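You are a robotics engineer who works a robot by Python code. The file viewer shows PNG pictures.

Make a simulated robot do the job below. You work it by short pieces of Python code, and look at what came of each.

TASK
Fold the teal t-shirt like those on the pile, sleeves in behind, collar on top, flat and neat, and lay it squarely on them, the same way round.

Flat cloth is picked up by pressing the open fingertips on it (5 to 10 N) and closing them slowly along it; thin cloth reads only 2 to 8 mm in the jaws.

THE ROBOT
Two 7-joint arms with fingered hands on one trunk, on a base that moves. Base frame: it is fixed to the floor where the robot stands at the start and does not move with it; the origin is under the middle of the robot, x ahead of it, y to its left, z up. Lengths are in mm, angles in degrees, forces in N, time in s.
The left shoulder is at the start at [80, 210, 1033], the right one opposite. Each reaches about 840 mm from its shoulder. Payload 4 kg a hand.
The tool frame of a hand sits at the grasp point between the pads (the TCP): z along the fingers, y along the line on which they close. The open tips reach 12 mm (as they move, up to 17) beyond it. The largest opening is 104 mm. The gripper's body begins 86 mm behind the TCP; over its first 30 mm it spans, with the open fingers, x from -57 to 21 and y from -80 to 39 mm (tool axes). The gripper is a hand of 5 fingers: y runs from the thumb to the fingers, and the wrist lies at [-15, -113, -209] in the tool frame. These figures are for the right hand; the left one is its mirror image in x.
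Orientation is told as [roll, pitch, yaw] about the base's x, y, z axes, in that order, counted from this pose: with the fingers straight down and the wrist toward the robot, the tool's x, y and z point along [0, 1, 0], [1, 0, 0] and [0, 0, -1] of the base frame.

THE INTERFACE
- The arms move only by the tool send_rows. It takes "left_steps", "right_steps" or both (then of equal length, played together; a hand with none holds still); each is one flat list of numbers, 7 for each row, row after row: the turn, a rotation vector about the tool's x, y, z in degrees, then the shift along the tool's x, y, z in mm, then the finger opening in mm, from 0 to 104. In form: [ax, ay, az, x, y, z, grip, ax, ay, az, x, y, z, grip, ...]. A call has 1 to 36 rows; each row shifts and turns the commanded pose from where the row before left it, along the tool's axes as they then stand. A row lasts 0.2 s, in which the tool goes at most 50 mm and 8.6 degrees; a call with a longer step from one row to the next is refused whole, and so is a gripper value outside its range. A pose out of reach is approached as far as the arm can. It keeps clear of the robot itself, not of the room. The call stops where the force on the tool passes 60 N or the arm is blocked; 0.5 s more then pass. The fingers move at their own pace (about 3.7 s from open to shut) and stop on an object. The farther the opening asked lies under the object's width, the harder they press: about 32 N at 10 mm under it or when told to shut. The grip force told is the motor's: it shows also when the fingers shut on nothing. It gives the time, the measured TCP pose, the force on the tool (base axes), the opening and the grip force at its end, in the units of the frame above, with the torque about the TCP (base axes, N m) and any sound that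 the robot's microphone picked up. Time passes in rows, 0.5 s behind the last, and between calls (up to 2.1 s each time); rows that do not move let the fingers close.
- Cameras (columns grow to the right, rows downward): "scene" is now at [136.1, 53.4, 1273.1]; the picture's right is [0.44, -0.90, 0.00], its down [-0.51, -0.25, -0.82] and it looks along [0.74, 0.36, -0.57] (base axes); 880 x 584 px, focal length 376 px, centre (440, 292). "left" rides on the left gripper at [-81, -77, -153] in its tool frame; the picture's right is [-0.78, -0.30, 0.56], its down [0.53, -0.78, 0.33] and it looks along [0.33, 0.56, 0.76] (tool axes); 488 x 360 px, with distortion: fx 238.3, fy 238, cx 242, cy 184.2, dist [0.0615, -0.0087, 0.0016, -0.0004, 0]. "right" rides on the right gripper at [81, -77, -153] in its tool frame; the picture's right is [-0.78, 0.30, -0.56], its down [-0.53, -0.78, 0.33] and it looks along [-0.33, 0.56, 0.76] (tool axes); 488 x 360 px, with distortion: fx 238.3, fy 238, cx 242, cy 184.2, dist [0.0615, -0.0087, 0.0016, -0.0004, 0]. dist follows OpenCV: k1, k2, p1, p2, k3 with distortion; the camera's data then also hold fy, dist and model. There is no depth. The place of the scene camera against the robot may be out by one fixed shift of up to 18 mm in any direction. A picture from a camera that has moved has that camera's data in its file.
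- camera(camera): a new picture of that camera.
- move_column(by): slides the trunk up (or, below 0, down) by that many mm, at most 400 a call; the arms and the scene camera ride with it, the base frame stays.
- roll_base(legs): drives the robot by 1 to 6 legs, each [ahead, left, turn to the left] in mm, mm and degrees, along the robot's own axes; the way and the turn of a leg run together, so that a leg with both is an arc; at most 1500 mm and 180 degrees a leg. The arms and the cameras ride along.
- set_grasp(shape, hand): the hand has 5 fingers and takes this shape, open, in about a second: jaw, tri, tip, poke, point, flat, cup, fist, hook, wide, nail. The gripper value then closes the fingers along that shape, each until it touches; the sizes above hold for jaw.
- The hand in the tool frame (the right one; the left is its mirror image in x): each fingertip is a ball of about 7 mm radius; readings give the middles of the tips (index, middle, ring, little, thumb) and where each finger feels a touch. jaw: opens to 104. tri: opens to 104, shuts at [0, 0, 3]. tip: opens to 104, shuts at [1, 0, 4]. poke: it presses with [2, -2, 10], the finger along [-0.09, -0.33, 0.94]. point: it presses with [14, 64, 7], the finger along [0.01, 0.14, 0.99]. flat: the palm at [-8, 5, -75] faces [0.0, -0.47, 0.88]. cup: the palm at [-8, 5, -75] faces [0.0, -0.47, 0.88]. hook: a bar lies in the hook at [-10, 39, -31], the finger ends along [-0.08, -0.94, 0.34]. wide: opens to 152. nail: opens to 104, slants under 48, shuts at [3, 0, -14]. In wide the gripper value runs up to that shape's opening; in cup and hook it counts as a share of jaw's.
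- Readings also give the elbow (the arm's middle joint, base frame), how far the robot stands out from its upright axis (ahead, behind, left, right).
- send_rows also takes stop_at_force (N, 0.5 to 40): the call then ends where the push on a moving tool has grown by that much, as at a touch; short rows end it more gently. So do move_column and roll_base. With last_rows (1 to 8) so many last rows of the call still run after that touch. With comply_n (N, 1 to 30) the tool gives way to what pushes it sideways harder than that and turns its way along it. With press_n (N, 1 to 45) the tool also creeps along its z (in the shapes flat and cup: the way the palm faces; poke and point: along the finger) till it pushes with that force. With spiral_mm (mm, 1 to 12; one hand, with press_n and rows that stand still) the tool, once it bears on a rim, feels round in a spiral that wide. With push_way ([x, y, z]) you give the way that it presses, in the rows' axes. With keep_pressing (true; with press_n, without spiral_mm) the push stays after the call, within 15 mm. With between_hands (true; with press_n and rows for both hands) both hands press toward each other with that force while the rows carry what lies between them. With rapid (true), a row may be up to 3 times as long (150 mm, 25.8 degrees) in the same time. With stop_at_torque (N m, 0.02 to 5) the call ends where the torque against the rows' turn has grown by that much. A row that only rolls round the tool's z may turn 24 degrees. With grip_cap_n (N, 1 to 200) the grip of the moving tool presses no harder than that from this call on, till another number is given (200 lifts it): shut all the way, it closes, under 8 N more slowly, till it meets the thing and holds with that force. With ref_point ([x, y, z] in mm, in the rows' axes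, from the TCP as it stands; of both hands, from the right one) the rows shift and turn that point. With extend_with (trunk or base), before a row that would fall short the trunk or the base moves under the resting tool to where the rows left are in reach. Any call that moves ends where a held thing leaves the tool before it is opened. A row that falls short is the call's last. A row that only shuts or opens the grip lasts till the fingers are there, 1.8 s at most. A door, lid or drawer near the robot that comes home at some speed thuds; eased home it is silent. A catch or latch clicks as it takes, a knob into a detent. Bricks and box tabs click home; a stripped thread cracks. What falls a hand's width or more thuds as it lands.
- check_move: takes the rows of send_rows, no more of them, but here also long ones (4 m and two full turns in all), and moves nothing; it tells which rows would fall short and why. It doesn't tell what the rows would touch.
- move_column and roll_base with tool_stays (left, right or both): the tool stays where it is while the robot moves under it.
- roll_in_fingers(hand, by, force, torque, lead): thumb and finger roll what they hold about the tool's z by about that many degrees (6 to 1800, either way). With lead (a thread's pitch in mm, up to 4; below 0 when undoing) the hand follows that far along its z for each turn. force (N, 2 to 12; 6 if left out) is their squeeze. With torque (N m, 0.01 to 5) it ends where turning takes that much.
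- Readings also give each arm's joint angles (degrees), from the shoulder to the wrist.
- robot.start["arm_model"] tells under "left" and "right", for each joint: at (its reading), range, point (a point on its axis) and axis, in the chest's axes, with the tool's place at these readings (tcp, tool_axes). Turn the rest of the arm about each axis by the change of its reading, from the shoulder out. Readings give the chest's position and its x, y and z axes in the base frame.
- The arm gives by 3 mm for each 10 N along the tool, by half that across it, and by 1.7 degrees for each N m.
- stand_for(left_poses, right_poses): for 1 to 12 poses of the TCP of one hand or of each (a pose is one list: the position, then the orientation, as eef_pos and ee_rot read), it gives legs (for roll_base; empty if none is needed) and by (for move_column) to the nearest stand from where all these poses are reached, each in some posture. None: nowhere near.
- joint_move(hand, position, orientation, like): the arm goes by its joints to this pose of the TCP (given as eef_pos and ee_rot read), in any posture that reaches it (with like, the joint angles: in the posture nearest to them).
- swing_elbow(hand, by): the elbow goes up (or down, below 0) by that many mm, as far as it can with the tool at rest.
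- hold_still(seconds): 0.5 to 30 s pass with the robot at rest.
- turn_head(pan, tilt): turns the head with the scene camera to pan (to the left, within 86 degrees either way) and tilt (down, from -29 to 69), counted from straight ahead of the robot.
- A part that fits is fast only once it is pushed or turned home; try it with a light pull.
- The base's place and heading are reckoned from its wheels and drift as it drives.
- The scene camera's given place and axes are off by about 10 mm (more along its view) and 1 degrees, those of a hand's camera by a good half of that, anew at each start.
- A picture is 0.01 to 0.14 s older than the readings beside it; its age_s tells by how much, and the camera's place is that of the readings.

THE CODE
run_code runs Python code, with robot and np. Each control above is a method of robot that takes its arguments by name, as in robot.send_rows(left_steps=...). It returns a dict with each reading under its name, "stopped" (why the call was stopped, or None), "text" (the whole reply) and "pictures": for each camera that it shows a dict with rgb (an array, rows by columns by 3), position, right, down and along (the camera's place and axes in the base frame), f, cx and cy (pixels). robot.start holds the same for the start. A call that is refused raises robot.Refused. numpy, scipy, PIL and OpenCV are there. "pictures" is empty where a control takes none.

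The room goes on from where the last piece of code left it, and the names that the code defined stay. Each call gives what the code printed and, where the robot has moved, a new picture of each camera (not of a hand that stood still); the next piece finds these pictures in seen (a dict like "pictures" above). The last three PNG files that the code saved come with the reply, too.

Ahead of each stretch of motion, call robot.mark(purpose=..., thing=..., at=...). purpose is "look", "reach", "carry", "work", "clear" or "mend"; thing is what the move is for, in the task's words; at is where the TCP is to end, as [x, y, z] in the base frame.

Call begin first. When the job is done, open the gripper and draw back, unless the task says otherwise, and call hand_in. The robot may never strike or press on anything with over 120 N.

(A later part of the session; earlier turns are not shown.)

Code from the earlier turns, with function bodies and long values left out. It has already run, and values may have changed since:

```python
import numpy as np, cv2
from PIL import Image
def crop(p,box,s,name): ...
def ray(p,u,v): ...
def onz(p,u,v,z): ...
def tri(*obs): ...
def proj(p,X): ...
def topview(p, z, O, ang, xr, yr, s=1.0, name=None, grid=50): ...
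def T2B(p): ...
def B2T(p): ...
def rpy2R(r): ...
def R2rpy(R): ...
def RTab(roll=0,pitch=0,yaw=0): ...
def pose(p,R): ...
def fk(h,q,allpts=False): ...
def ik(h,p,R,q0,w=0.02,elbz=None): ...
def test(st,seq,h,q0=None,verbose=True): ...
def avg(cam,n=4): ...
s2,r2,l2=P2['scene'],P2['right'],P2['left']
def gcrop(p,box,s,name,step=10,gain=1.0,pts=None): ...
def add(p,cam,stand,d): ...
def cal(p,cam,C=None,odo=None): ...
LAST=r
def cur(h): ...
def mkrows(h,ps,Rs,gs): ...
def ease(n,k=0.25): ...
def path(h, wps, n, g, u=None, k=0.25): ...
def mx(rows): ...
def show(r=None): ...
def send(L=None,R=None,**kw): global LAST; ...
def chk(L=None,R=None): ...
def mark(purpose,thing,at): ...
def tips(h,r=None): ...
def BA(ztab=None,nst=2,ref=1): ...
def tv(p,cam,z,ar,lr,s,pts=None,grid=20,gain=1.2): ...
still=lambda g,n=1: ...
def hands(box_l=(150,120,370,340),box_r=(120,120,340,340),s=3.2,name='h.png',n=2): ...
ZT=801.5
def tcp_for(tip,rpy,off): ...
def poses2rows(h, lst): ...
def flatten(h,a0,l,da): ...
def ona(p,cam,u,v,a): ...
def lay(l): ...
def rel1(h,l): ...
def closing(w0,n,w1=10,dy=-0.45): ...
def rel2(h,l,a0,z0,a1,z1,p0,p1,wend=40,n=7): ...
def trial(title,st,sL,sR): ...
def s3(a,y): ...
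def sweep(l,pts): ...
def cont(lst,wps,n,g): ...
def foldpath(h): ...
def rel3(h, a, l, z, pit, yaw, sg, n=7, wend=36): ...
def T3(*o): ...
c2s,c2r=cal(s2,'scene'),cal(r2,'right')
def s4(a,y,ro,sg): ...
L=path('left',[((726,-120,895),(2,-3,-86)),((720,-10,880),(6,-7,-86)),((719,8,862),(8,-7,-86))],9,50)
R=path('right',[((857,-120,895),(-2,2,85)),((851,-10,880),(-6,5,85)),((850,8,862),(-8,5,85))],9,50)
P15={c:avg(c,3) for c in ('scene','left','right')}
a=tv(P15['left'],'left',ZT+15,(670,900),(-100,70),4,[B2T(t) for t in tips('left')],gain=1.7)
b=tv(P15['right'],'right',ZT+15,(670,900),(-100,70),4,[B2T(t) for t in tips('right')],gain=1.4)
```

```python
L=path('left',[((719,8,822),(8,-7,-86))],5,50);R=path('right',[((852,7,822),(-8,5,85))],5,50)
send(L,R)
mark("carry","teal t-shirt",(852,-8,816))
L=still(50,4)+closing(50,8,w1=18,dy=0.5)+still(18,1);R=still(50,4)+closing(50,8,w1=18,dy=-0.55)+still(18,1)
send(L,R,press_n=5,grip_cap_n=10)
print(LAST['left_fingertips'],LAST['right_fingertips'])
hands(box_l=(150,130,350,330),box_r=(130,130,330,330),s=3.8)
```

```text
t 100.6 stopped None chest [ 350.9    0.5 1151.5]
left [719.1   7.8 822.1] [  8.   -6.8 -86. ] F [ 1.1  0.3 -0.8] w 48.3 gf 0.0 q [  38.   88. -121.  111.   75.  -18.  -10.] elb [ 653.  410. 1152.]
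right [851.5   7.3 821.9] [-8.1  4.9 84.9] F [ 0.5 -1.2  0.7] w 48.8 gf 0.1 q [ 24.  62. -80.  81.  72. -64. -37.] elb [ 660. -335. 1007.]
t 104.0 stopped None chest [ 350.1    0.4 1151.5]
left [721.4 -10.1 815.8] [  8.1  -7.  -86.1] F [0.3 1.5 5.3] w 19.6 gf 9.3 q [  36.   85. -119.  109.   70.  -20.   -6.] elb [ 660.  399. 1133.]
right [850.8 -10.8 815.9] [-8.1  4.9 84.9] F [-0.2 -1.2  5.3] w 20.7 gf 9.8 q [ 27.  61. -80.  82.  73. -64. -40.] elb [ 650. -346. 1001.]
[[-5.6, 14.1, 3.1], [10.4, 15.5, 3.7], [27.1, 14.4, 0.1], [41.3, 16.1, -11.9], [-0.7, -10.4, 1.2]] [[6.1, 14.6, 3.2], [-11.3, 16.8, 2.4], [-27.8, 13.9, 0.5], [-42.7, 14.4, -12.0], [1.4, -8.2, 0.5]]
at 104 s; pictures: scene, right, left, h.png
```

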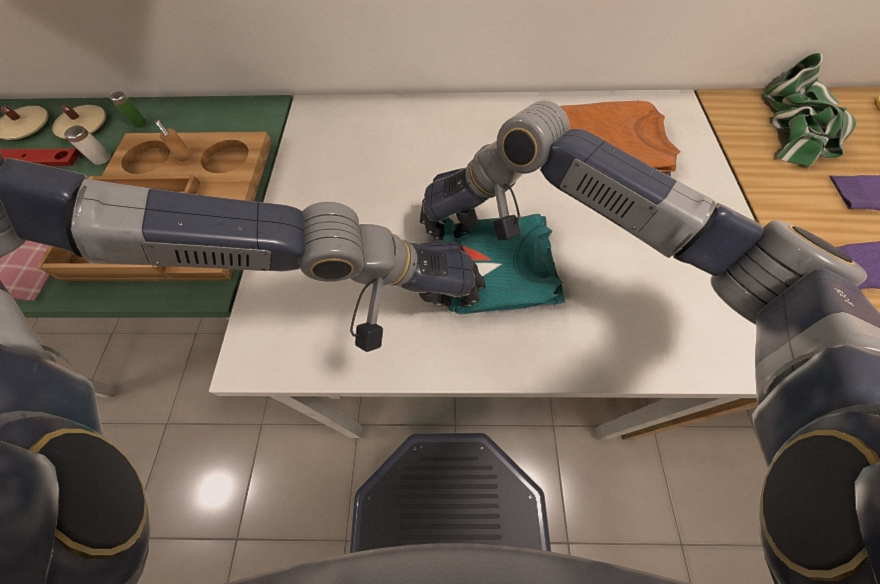

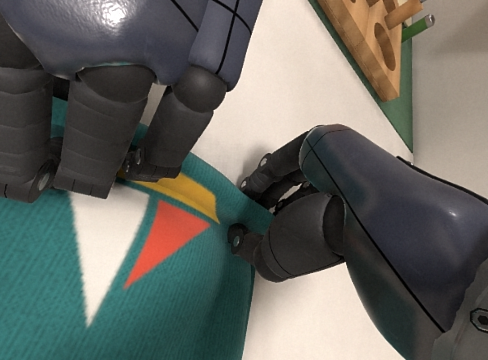

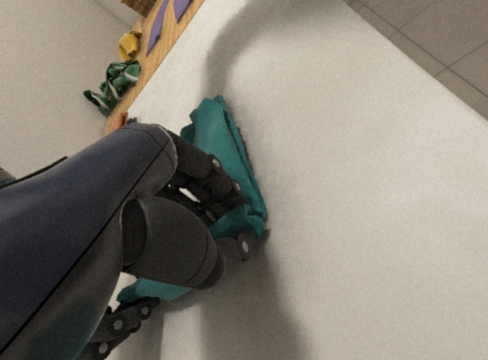

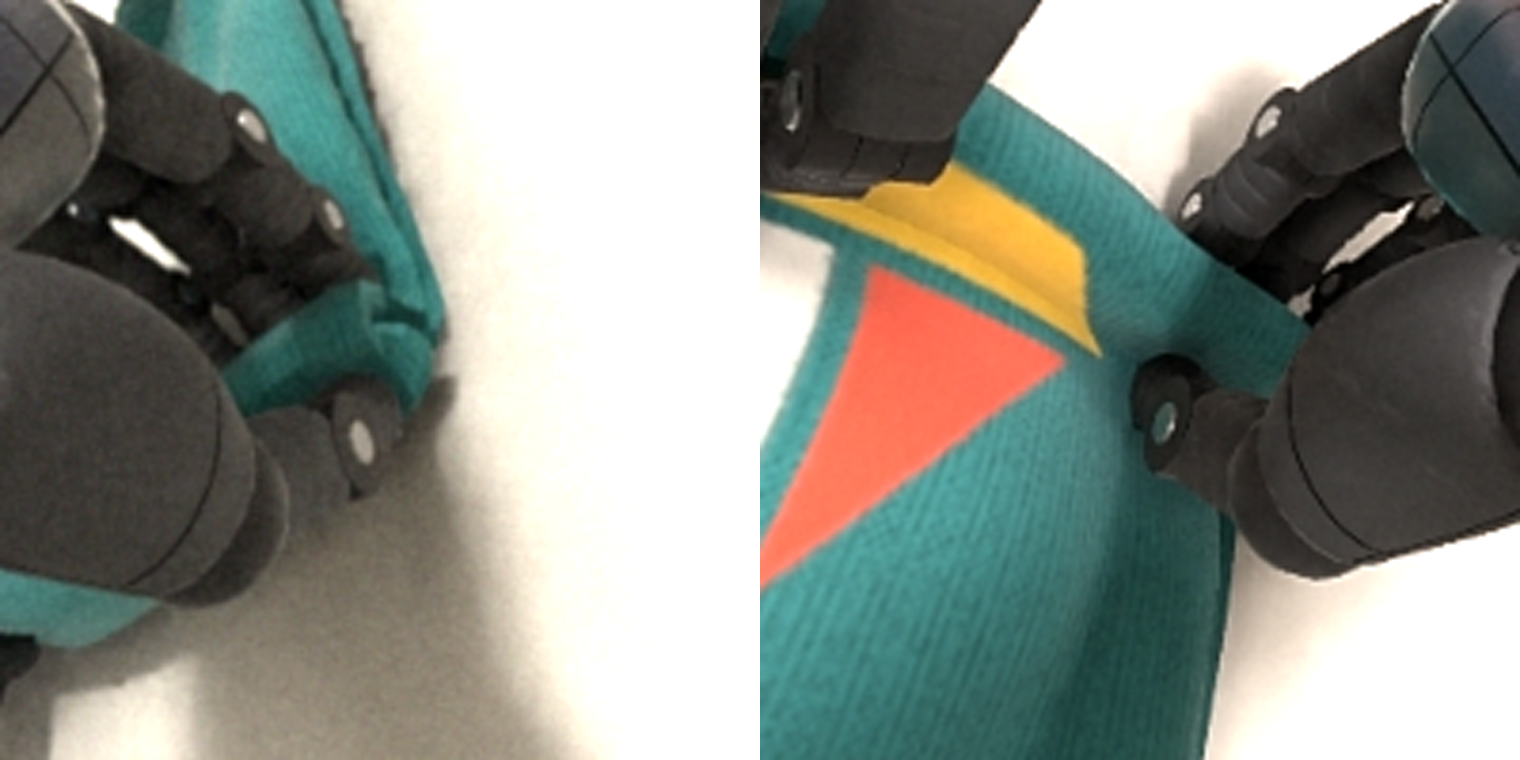

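```python
rows=still(12,1)+still(4,2)
send(rows,rows,press_n=3)
L=path('left',[((722,-22,890),(8,-6,-86)),((724,-60,975),(10,-3,-85))],9,4);R=path('right',[((851.5,-22,890),(-8,4,85)),((853.5,-60,975),(-10,2,84))],9,4)
chk(L,R)
send(L,R)
print(LAST['left_fingertips'],LAST['right_fingertips'])
```

```text
t 105.4 stopped None chest [ 350.5    0.3 1151.5]
left [721.5  -9.8 816.5] [  8.1  -7.  -86.1] F [0.5 0.2 3.3] w 15.9 gf 9.9 q [  36.   85. -119.  110.   70.  -20.   -6.] elb [ 660.  399. 1134.]
right [850.6 -10.8 817.4] [-8.1  4.8 84.9] F [ 0.5 -0.4  3.8] w 12.9 gf 10.0 q [ 28.  61. -80.  82.  73. -64. -40.] elb [ 650. -347. 1002.]
    left_mean force: [0.21, 0.54, 3.95]
    right_mean force: [0.16, -0.69, 4.91]
L max (np.float64(23.8), np.float64(1.0))
R max (np.float64(23.7), np.float64(0.7))
every row is in reach
left fingertips at the last pose, as now bent (base frame): [[696.0, 197.0, 970.0], [712.0, 204.0, 973.0], [724.0, 215.0, 978.0], [735.0, 220.0, 993.0], [690.0, 221.0, 972.0]]
right fingertips at the last pose, as now bent (base frame): [[807.0, 271.0, 968.0], [823.0, 276.0, 972.0], [840.0, 277.0, 978.0], [851.0, 283.0, 992.0], [817.0, 252.0, 973.0]]
t 108.3 stopped None chest [ 351.2   -0.  1152.3]
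left [723.9 -60.3 972.8] [  9.7  -3.1 -85. ] F [-1.  -1.1 -0.8] w 15.2 gf 9.9 q [ 26. 108. -97. 112.  93. -37.   2.] elb [ 674.  354. 1247.]
right [853.9 -60.  974. ] [-9.9  2.1 84.4] F [0.6 0.1 1. ] w 11.5 gf 10.0 q [ 34.  74. -66.  90.  86. -79. -37.] elb [ 657. -384. 1065.]
[[-5.9, 13.6, 3.1], [10.6, 14.6, 3.5], [27.6, 11.7, 0.7], [41.6, 12.1, -12.1], [-1.0, -8.9, 1.2]] [[6.3, 11.7, 2.4], [-10.6, 11.3, 3.3], [-27.6, 7.9, 0.0], [-43.5, 9.5, -12.0], [1.4, -8.7, 1.4]]
at 109 s; pictures: scene, right, left
```

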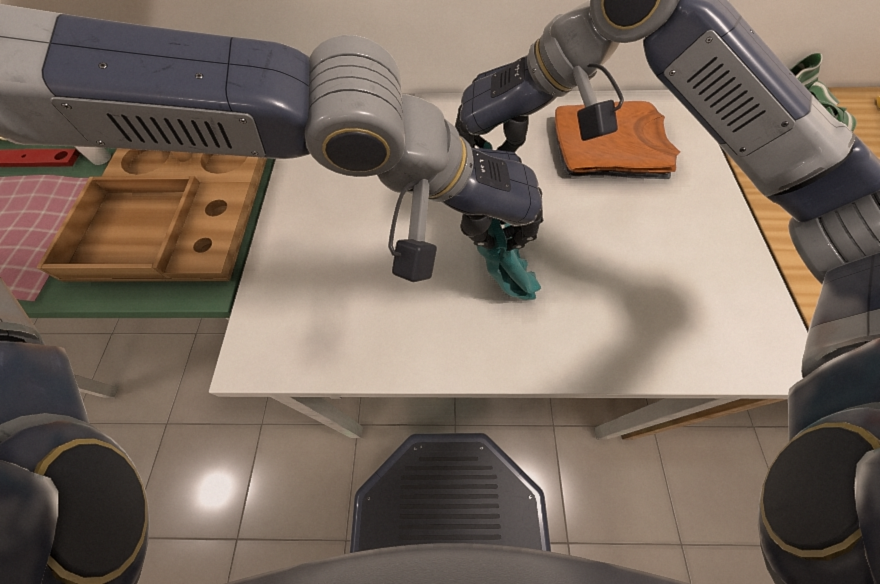

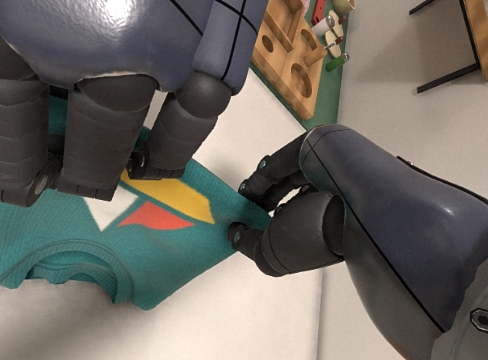

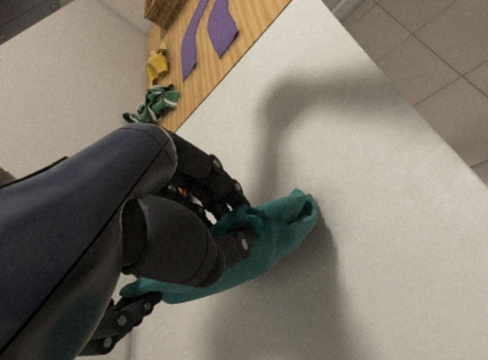

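```python
L=path('left',[((732,-85,1040),(12,-2,-84)),((820,-160,1068),(15,0,-83)),((912,-250,1062),(18,0,-82))],13,4)
R=path('right',[((862,-85,1040),(-12,1,84)),((950,-160,1068),(-15,0,83)),((1042,-250,1062),(-18,0,82))],13,4)
chk(L,R)
```

```text
L max (np.float64(35.9), np.float64(1.1))
R max (np.float64(35.7), np.float64(1.0))
every row is in reach
left fingertips at the last pose, as now bent (base frame): [[942.0, 92.0, 1058.0], [956.0, 100.0, 1063.0], [968.0, 110.0, 1071.0], [977.0, 114.0, 1087.0], [935.0, 114.0, 1061.0]]
right fingertips at the last pose, as now bent (base frame): [[1053.0, 163.0, 1057.0], [1068.0, 166.0, 1062.0], [1084.0, 166.0, 1070.0], [1094.0, 170.0, 1086.0], [1061.0, 144.0, 1060.0]]
at 109 s; pictures: scene
```

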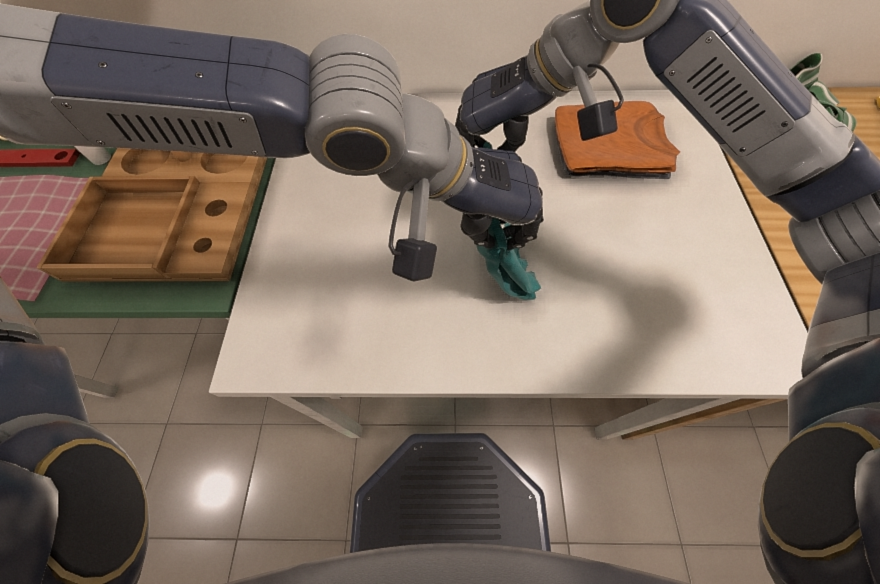

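```python
mark("carry","teal t-shirt",(1129,-258,868))
send(L,R)
P16={c:avg(c,3) for c in ('scene','left','right')}
gcrop(P16['scene'],(480,20,720,240),4.5,'a.png',gain=1.6)
gcrop(P16['left'],(90,130,400,360),4,'b.png',gain=1.8)
gcrop(P16['right'],(0,130,300,360),4,'c.png',gain=1.5)
```

```text
t 112.5 stopped None chest [ 352.    -1.4 1151.9]
left [ 912.7 -249.1 1062.4] [ 18.1   0.4 -82. ] F [-0.1 -0.4 -1.3] w 15.0 gf 9.9 q [-22. 102. -86.  36.  94. -61. -29.] elb [ 707.  119. 1211.]
right [1041.4 -250.4 1061.2] [-17.8   0.   81.9] F [ 0.9 -1.2  1.4] w 11.5 gf 10.1 q [ 26.  94. -53.  27.  93. -88. -86.] elb [ 692. -355. 1159.]
at 115 s; pictures: scene, right, left, a.png, b.png, c.png
```

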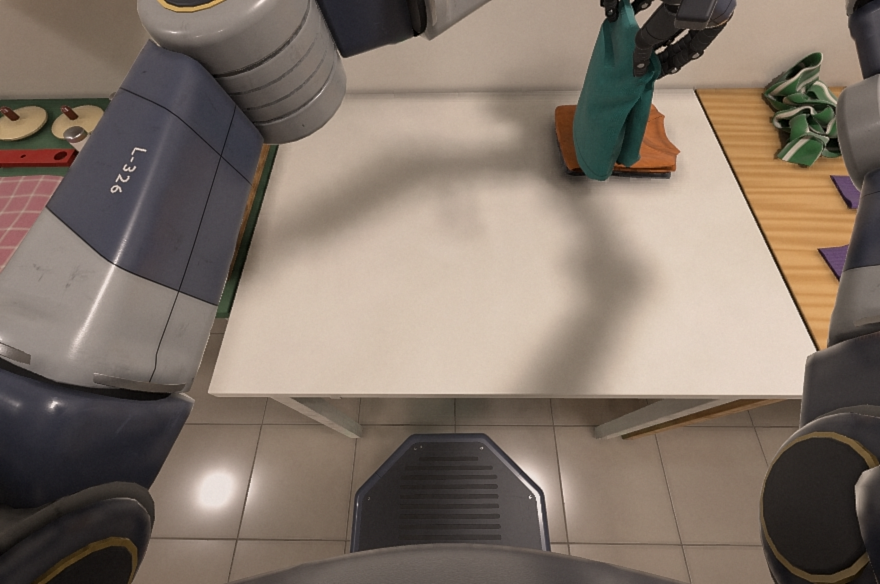

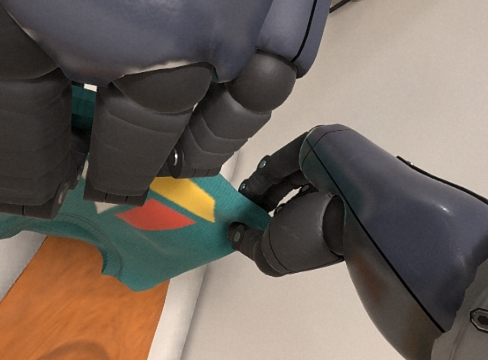

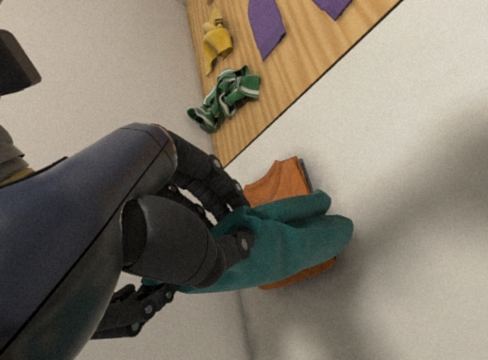

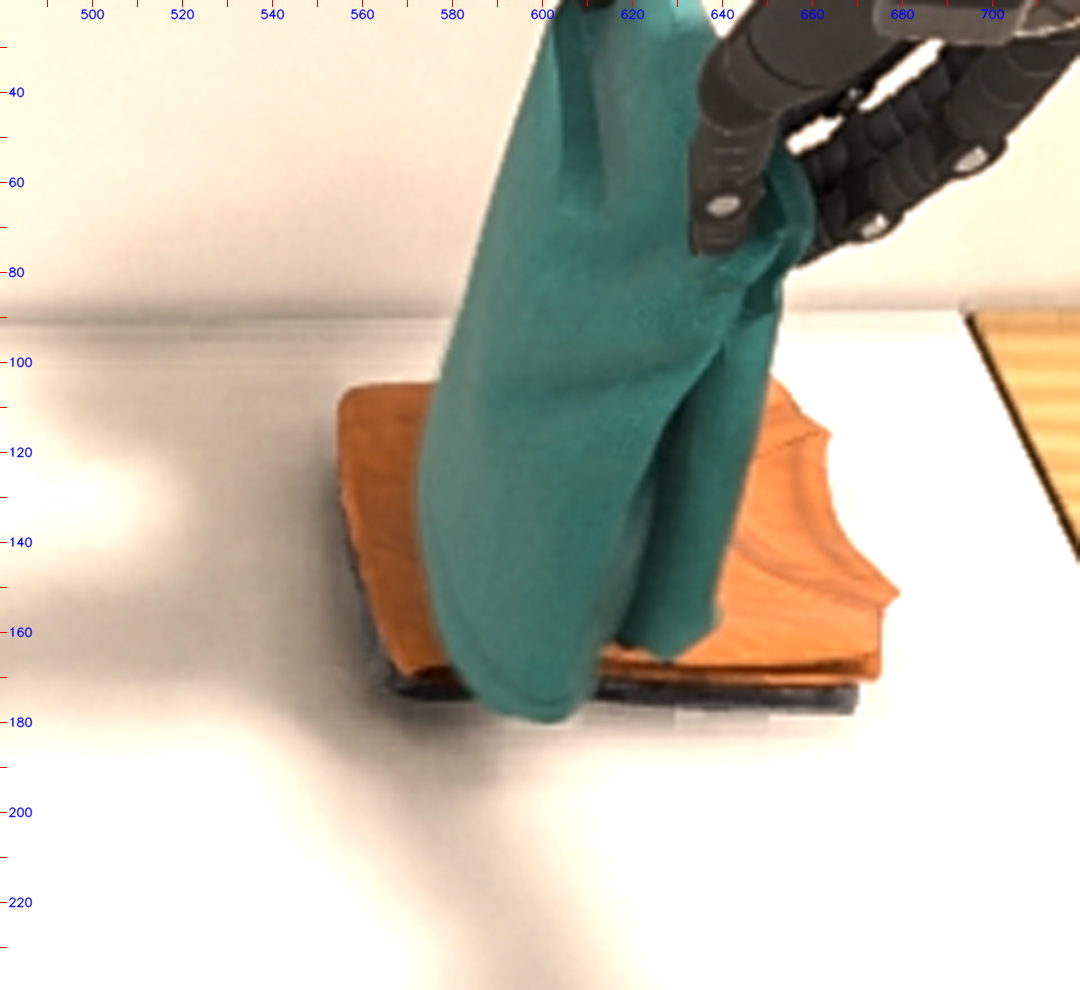

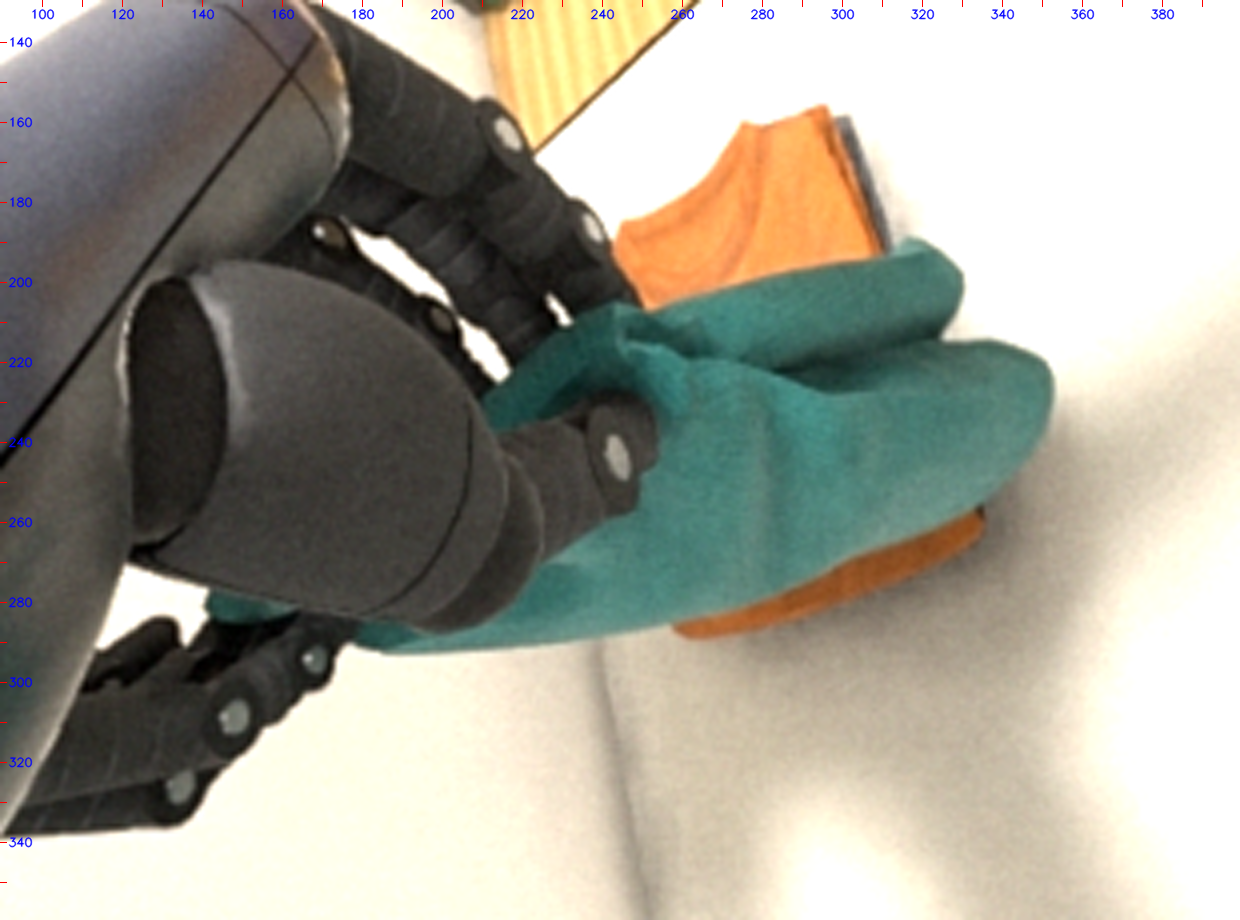

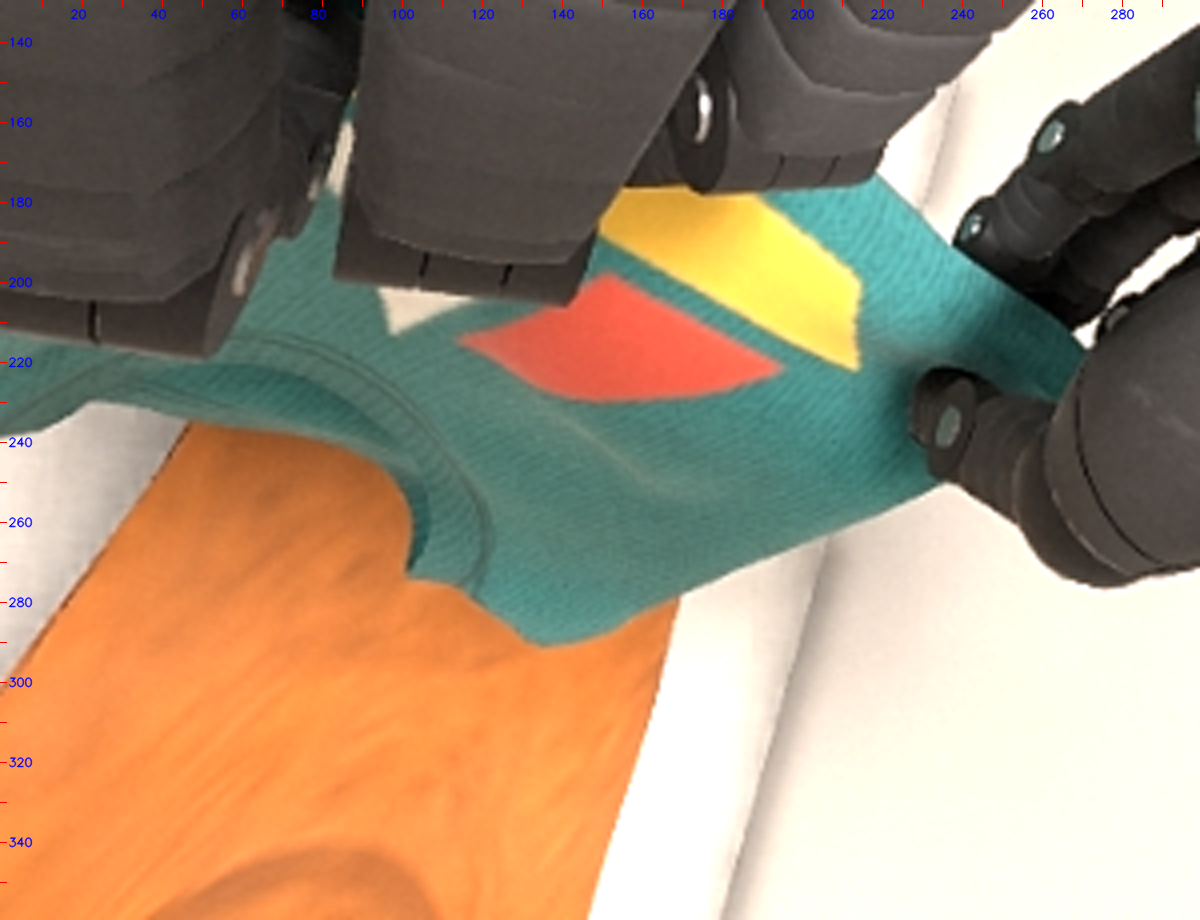

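```python
LAST=robot.roll_base(legs=[[80,-205,0]]);show();print(LAST['robot x, y, heading'])
P17={c:avg(c,3) for c in ('scene','left','right')}
Image.fromarray(tv(P17['scene'],'scene',838,(920,1220),(-540,-180),3.5,gain=1.2)).save('a.png')
a=tv(P17['left'],'left',838,(920,1220),(-540,-180),2.2,gain=1.5);b=tv(P17['right'],'right',838,(920,1220),(-540,-180),2.2,gain=1.2)
Image.fromarray(np.hstack([a,b])).save('b.png')
```

```text
t 116.7 stopped None chest [ 432.8 -209.5 1151.8]
left [ 992.4 -458.  1061.3] [ 18.    0.5 -82.1] F [-1.6 -1.3 -0.3] w 15.0 gf 10.2 q [-22. 102. -86.  36.  94. -61. -29.] elb [ 788.  -88. 1211.]
right [1121.8 -459.8 1060.1] [-17.7  -0.1  81.8] F [-0.1 -0.5  0.3] w 11.5 gf 10.1 q [ 26.  94. -53.  27.  93. -88. -86.] elb [ 771. -562. 1159.]
[473.2, -35.7, 21.7]
at 119 s; pictures: scene, right, left, a.png, b.png
```

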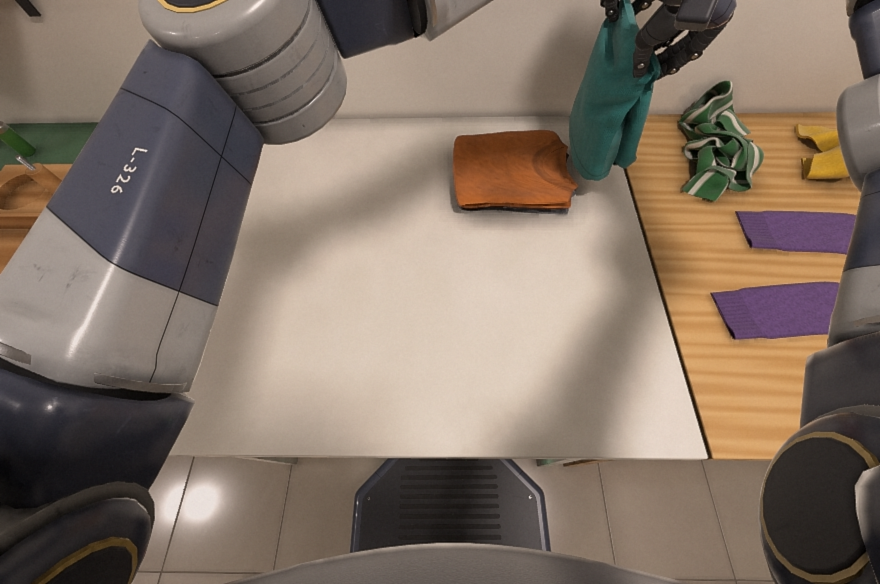

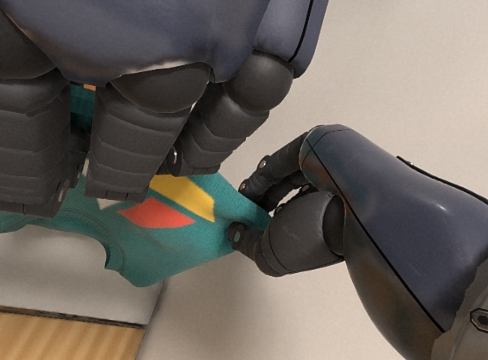

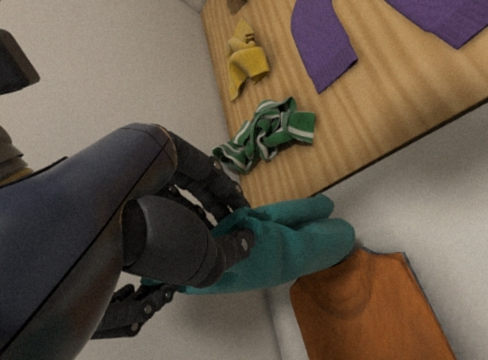

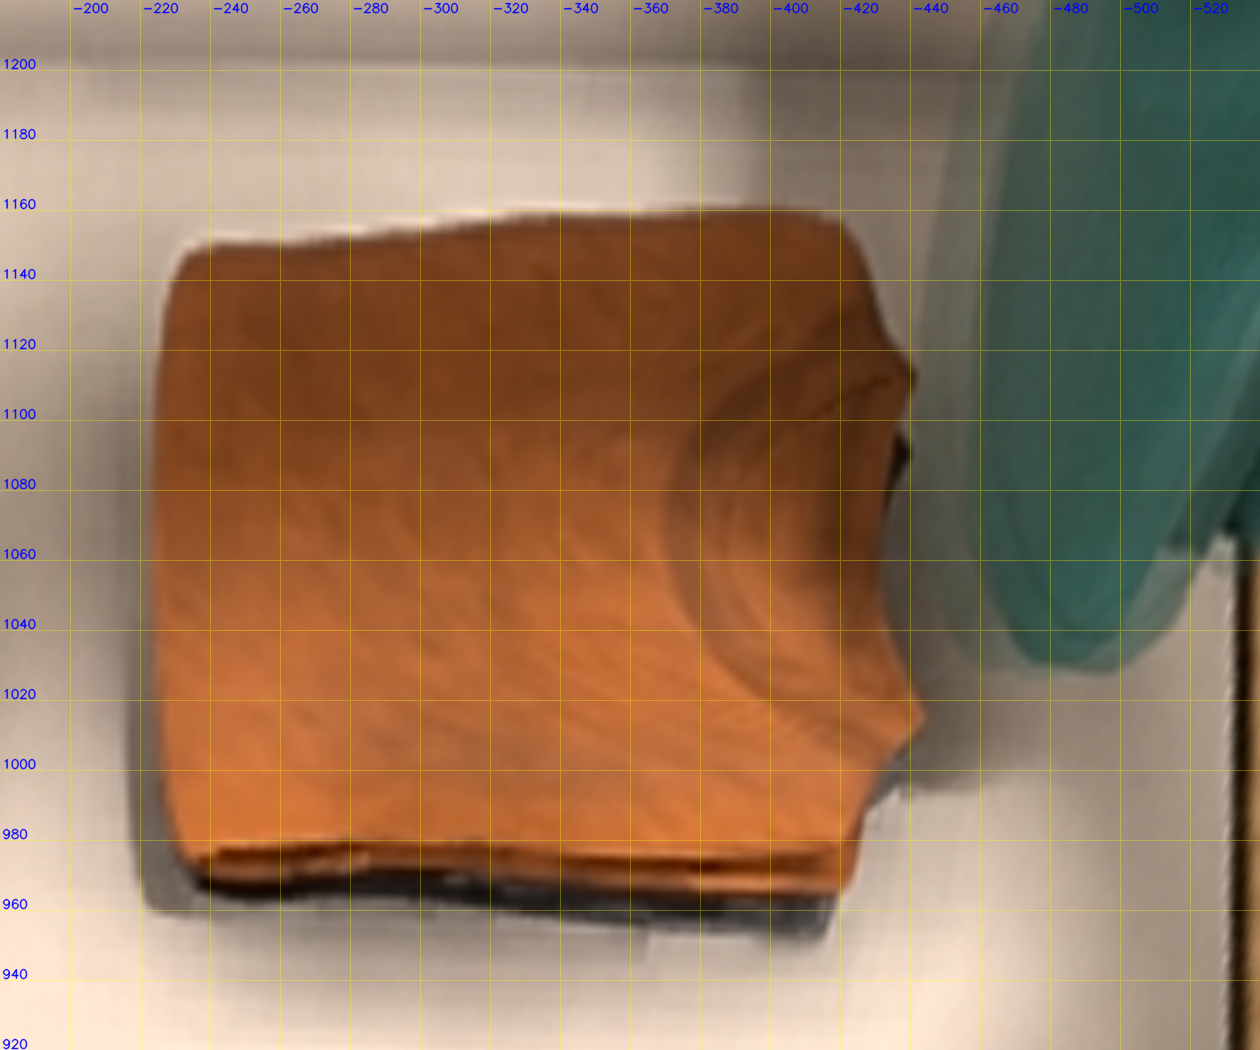

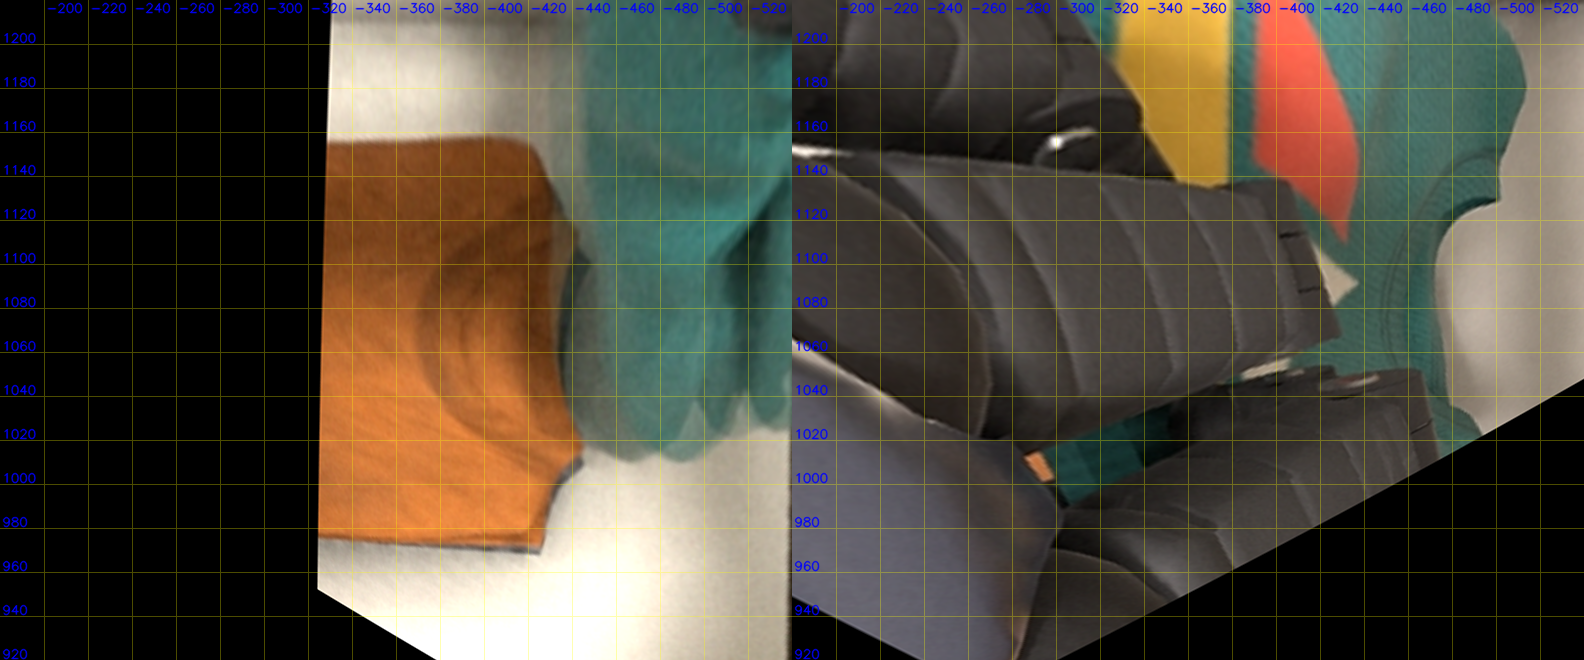

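```python
ps=[]
for i in range(4):
    r_=robot.camera(camera='scene');ps.append(r_['pictures']['scene']);print(r_.get('t'))
pl=robot.camera(camera='left')['pictures']['left']
Image.fromarray(np.hstack([cv2.resize(np.clip(p['rgb'][100:220,550:660]*1.6,0,255).astype(np.uint8),None,fx=3.5,fy=3.5,interpolation=cv2.INTER_CUBIC) for p in ps])).save('a.png')
gcrop(ps[-1],(540,60,680,220),6,'b.png',gain=1.7)
gcrop(pl,(220,160,420,320),5,'c.png',gain=2.2)
```

```text
None
None
None
None
at 119 s; pictures: a.png, b.png, c.png
```

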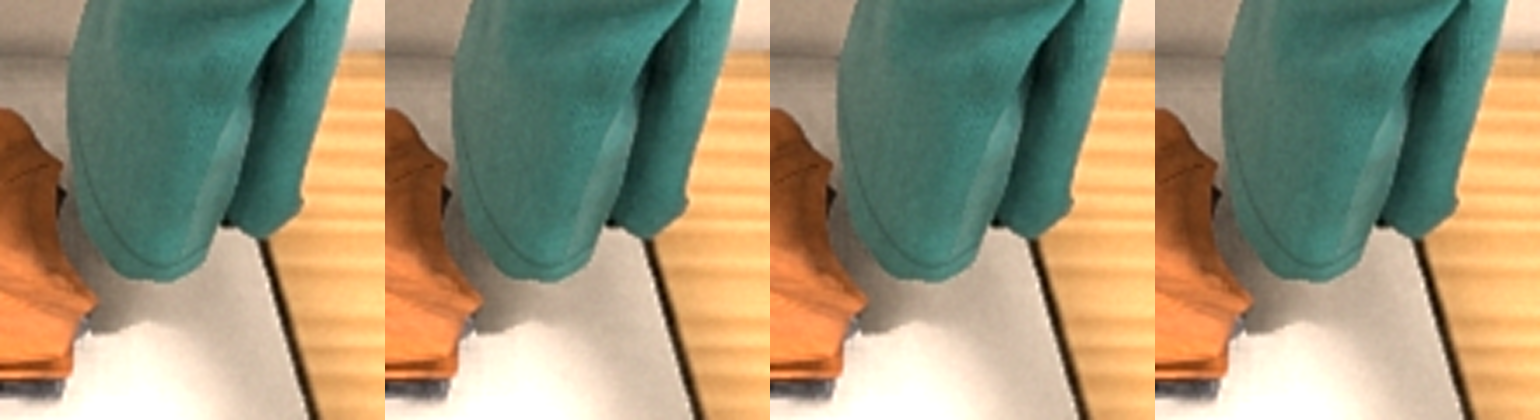

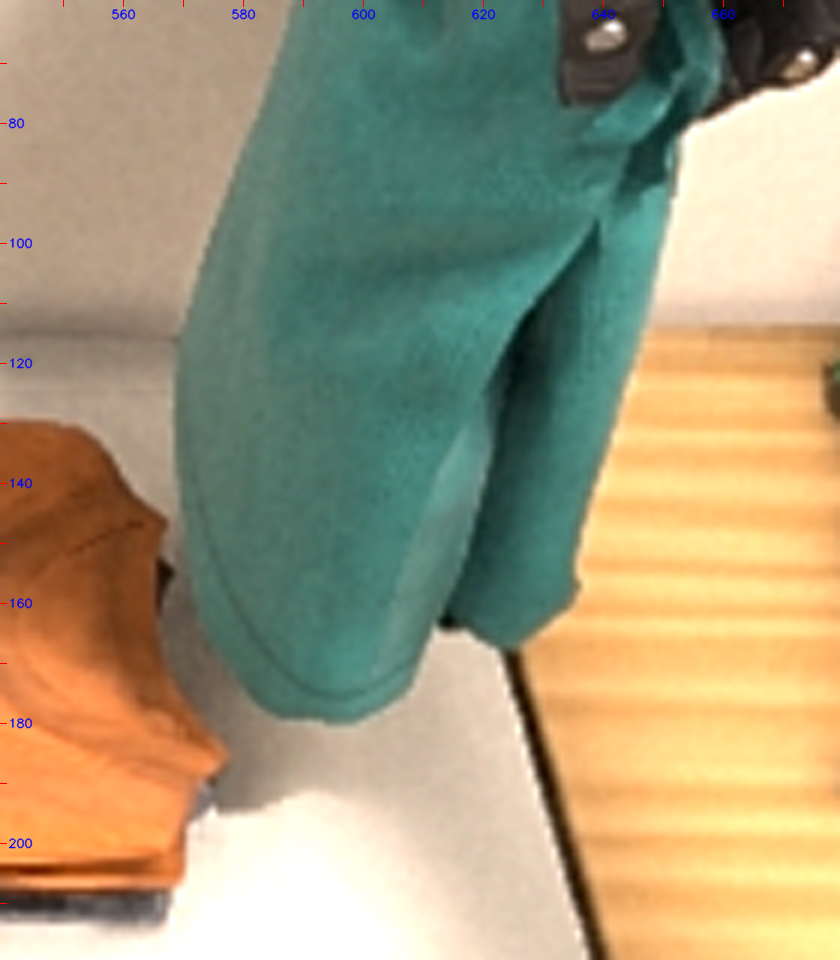

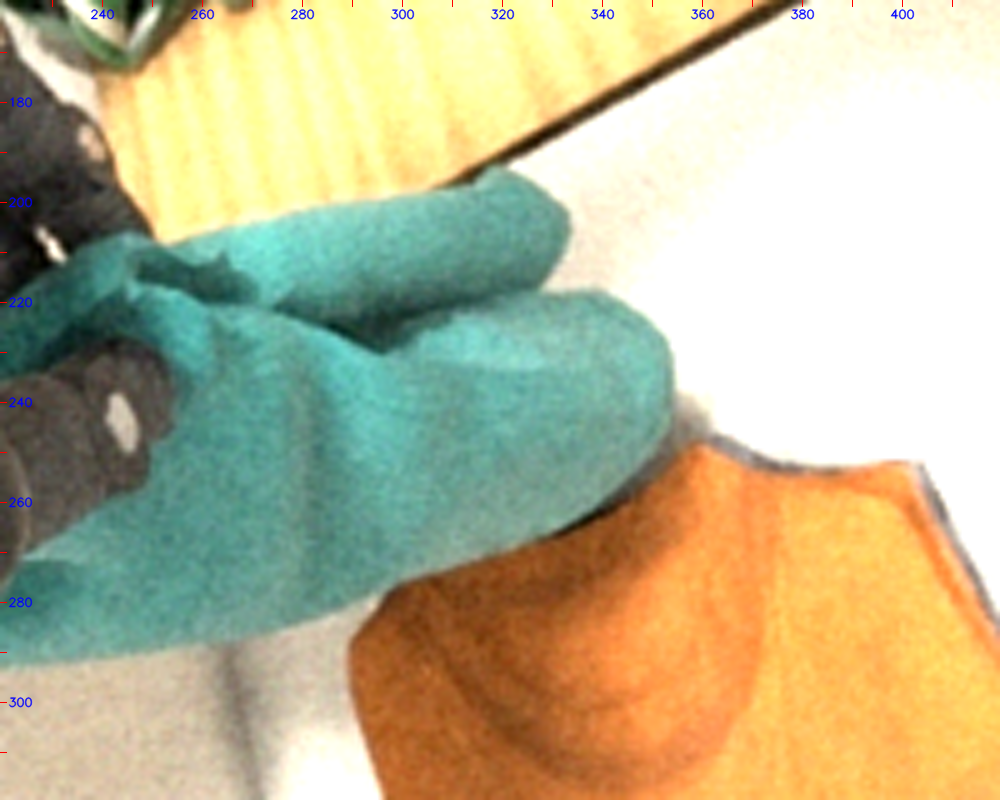

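```python
cs,cl=cal(ps[-1],'scene'),cal(pl,'left')
print('tube near',T3((cs,596,180),(cl,353.5,231)),'top half near',T3((cs,624,167.5),(cl,333,204)))
for z in (865,875):
    print(z,'scene',[B2T(onz(cs,*q,z))[:2].round().tolist() for q in [(569,130),(571,156),(575,168),(585,179),(596,180),(607,175),(612,164),(624,167.5),(636,158)]])
    print(z,'left',[B2T(onz(cl,*q,z))[:2].round().tolist() for q in [(300,276),(330,267),(345,255),(354,238),(350,225),(340,217),(333,204),(318,193)]])
```

```text
tube near (array([ 998.2, -461.9,  868.5]), [1.0, 1.0]) top half near (array([ 992.9, -493.9,  900.5]), [1.4, 1.4])
865 scene [[1125.0, -439.0], [1058.0, -432.0], [1029.0, -434.0], [1004.0, -447.0], [1001.0, -465.0], [1012.0, -485.0], [1037.0, -499.0], [1028.0, -518.0], [1050.0, -544.0]]
865 left [[1103.0, -432.0], [1051.0, -431.0], [1024.0, -439.0], [1004.0, -454.0], [1001.0, -470.0], [1009.0, -485.0], [1010.0, -505.0], [1024.0, -530.0]]
875 scene [[1113.0, -434.0], [1048.0, -427.0], [1019.0, -429.0], [994.0, -442.0], [991.0, -459.0], [1002.0, -480.0], [1027.0, -493.0], [1018.0, -512.0], [1040.0, -537.0]]
875 left [[1095.0, -431.0], [1045.0, -430.0], [1019.0, -437.0], [999.0, -452.0], [997.0, -468.0], [1004.0, -482.0], [1005.0, -501.0], [1019.0, -526.0]]
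at 119 s; pictures: none, as the robot has not moved
```

```python
PV=np.array([-425.,836.])
def arcpt(th,r,f):
    l=PV[0]+r*np.sin(np.radians(th));z=PV[1]+r*np.cos(np.radians(th))
    return [((990+7*f,l,z),(18,-22*f,-82-2*f)),((1119.4+7*f,l,z),(-18,22*f,82+2*f))]
A1=[arcpt(-8.3,197,0),arcpt(3,192,.12),arcpt(20,188,.35),arcpt(42,185,.65)]
A2=[arcpt(60,182,.85),arcpt(72,180,.95),arcpt(80,178,1)]
for x in A1+A2: print(np.round(x[0][0]),np.round(x[0][1]))
L=path('left',[x[0] for x in A1+A2],20,4);R=path('right',[x[1] for x in A1+A2],20,4)
chk(L,R)
L=path('left',[x[0] for x in A1],12,4);R=path('right',[x[1] for x in A1],12,4)
mark("carry","teal t-shirt",(1126,-250,867))
send(L,R)
P18={c:avg(c,2) for c in ('scene','left','right')}
gcrop(P18['scene'],(430,50,650,240),5,'a.png',gain=1.7)
gcrop(P18['left'],(130,60,430,340),3.6,'b.png',gain=2)
```

```text
[ 990. -453. 1031.] [ 18   0 -82]
[ 991. -415. 1028.] [ 18.  -3. -82.]
[ 992. -361. 1013.] [ 18.  -8. -83.]
[ 995. -301.  973.] [ 18. -14. -83.]
[ 996. -267.  927.] [ 18. -19. -84.]
[ 997. -254.  892.] [ 18. -21. -84.]
[ 997. -250.  867.] [ 18 -22 -84]
L max (np.float64(21.8), np.float64(1.9))
R max (np.float64(21.4), np.float64(1.9))
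every row is in reach
left fingertips at the last pose, as now bent (base frame): [[1020.0, 123.0, 868.0], [1033.0, 132.0, 872.0], [1045.0, 144.0, 878.0], [1051.0, 154.0, 894.0], [1014.0, 145.0, 863.0]]
right fingertips at the last pose, as now bent (base frame): [[1131.0, 193.0, 858.0], [1146.0, 199.0, 863.0], [1161.0, 203.0, 872.0], [1169.0, 213.0, 886.0], [1139.0, 177.0, 869.0]]
t 122.5 stopped None chest [ 432.4 -206.7 1151.7]
left [ 994.7 -300.   974. ] [ 18.  -14.6 -83.2] F [-1.  -1.5  0.9] w 13.6 gf 9.9 q [ 19.  85. -85.  78.  92. -40. -32.] elb [ 783.  120. 1122.]
right [1122.8 -299.9  974.3] [-18.   14.5  83.4] F [-0.6 -1.2  0.2] w 11.5 gf 9.9 q [ 10.  88. -65.  36.  81. -78. -68.] elb [ 801. -483. 1131.]
at 123 s; pictures: scene, right, left, a.png, b.png
```

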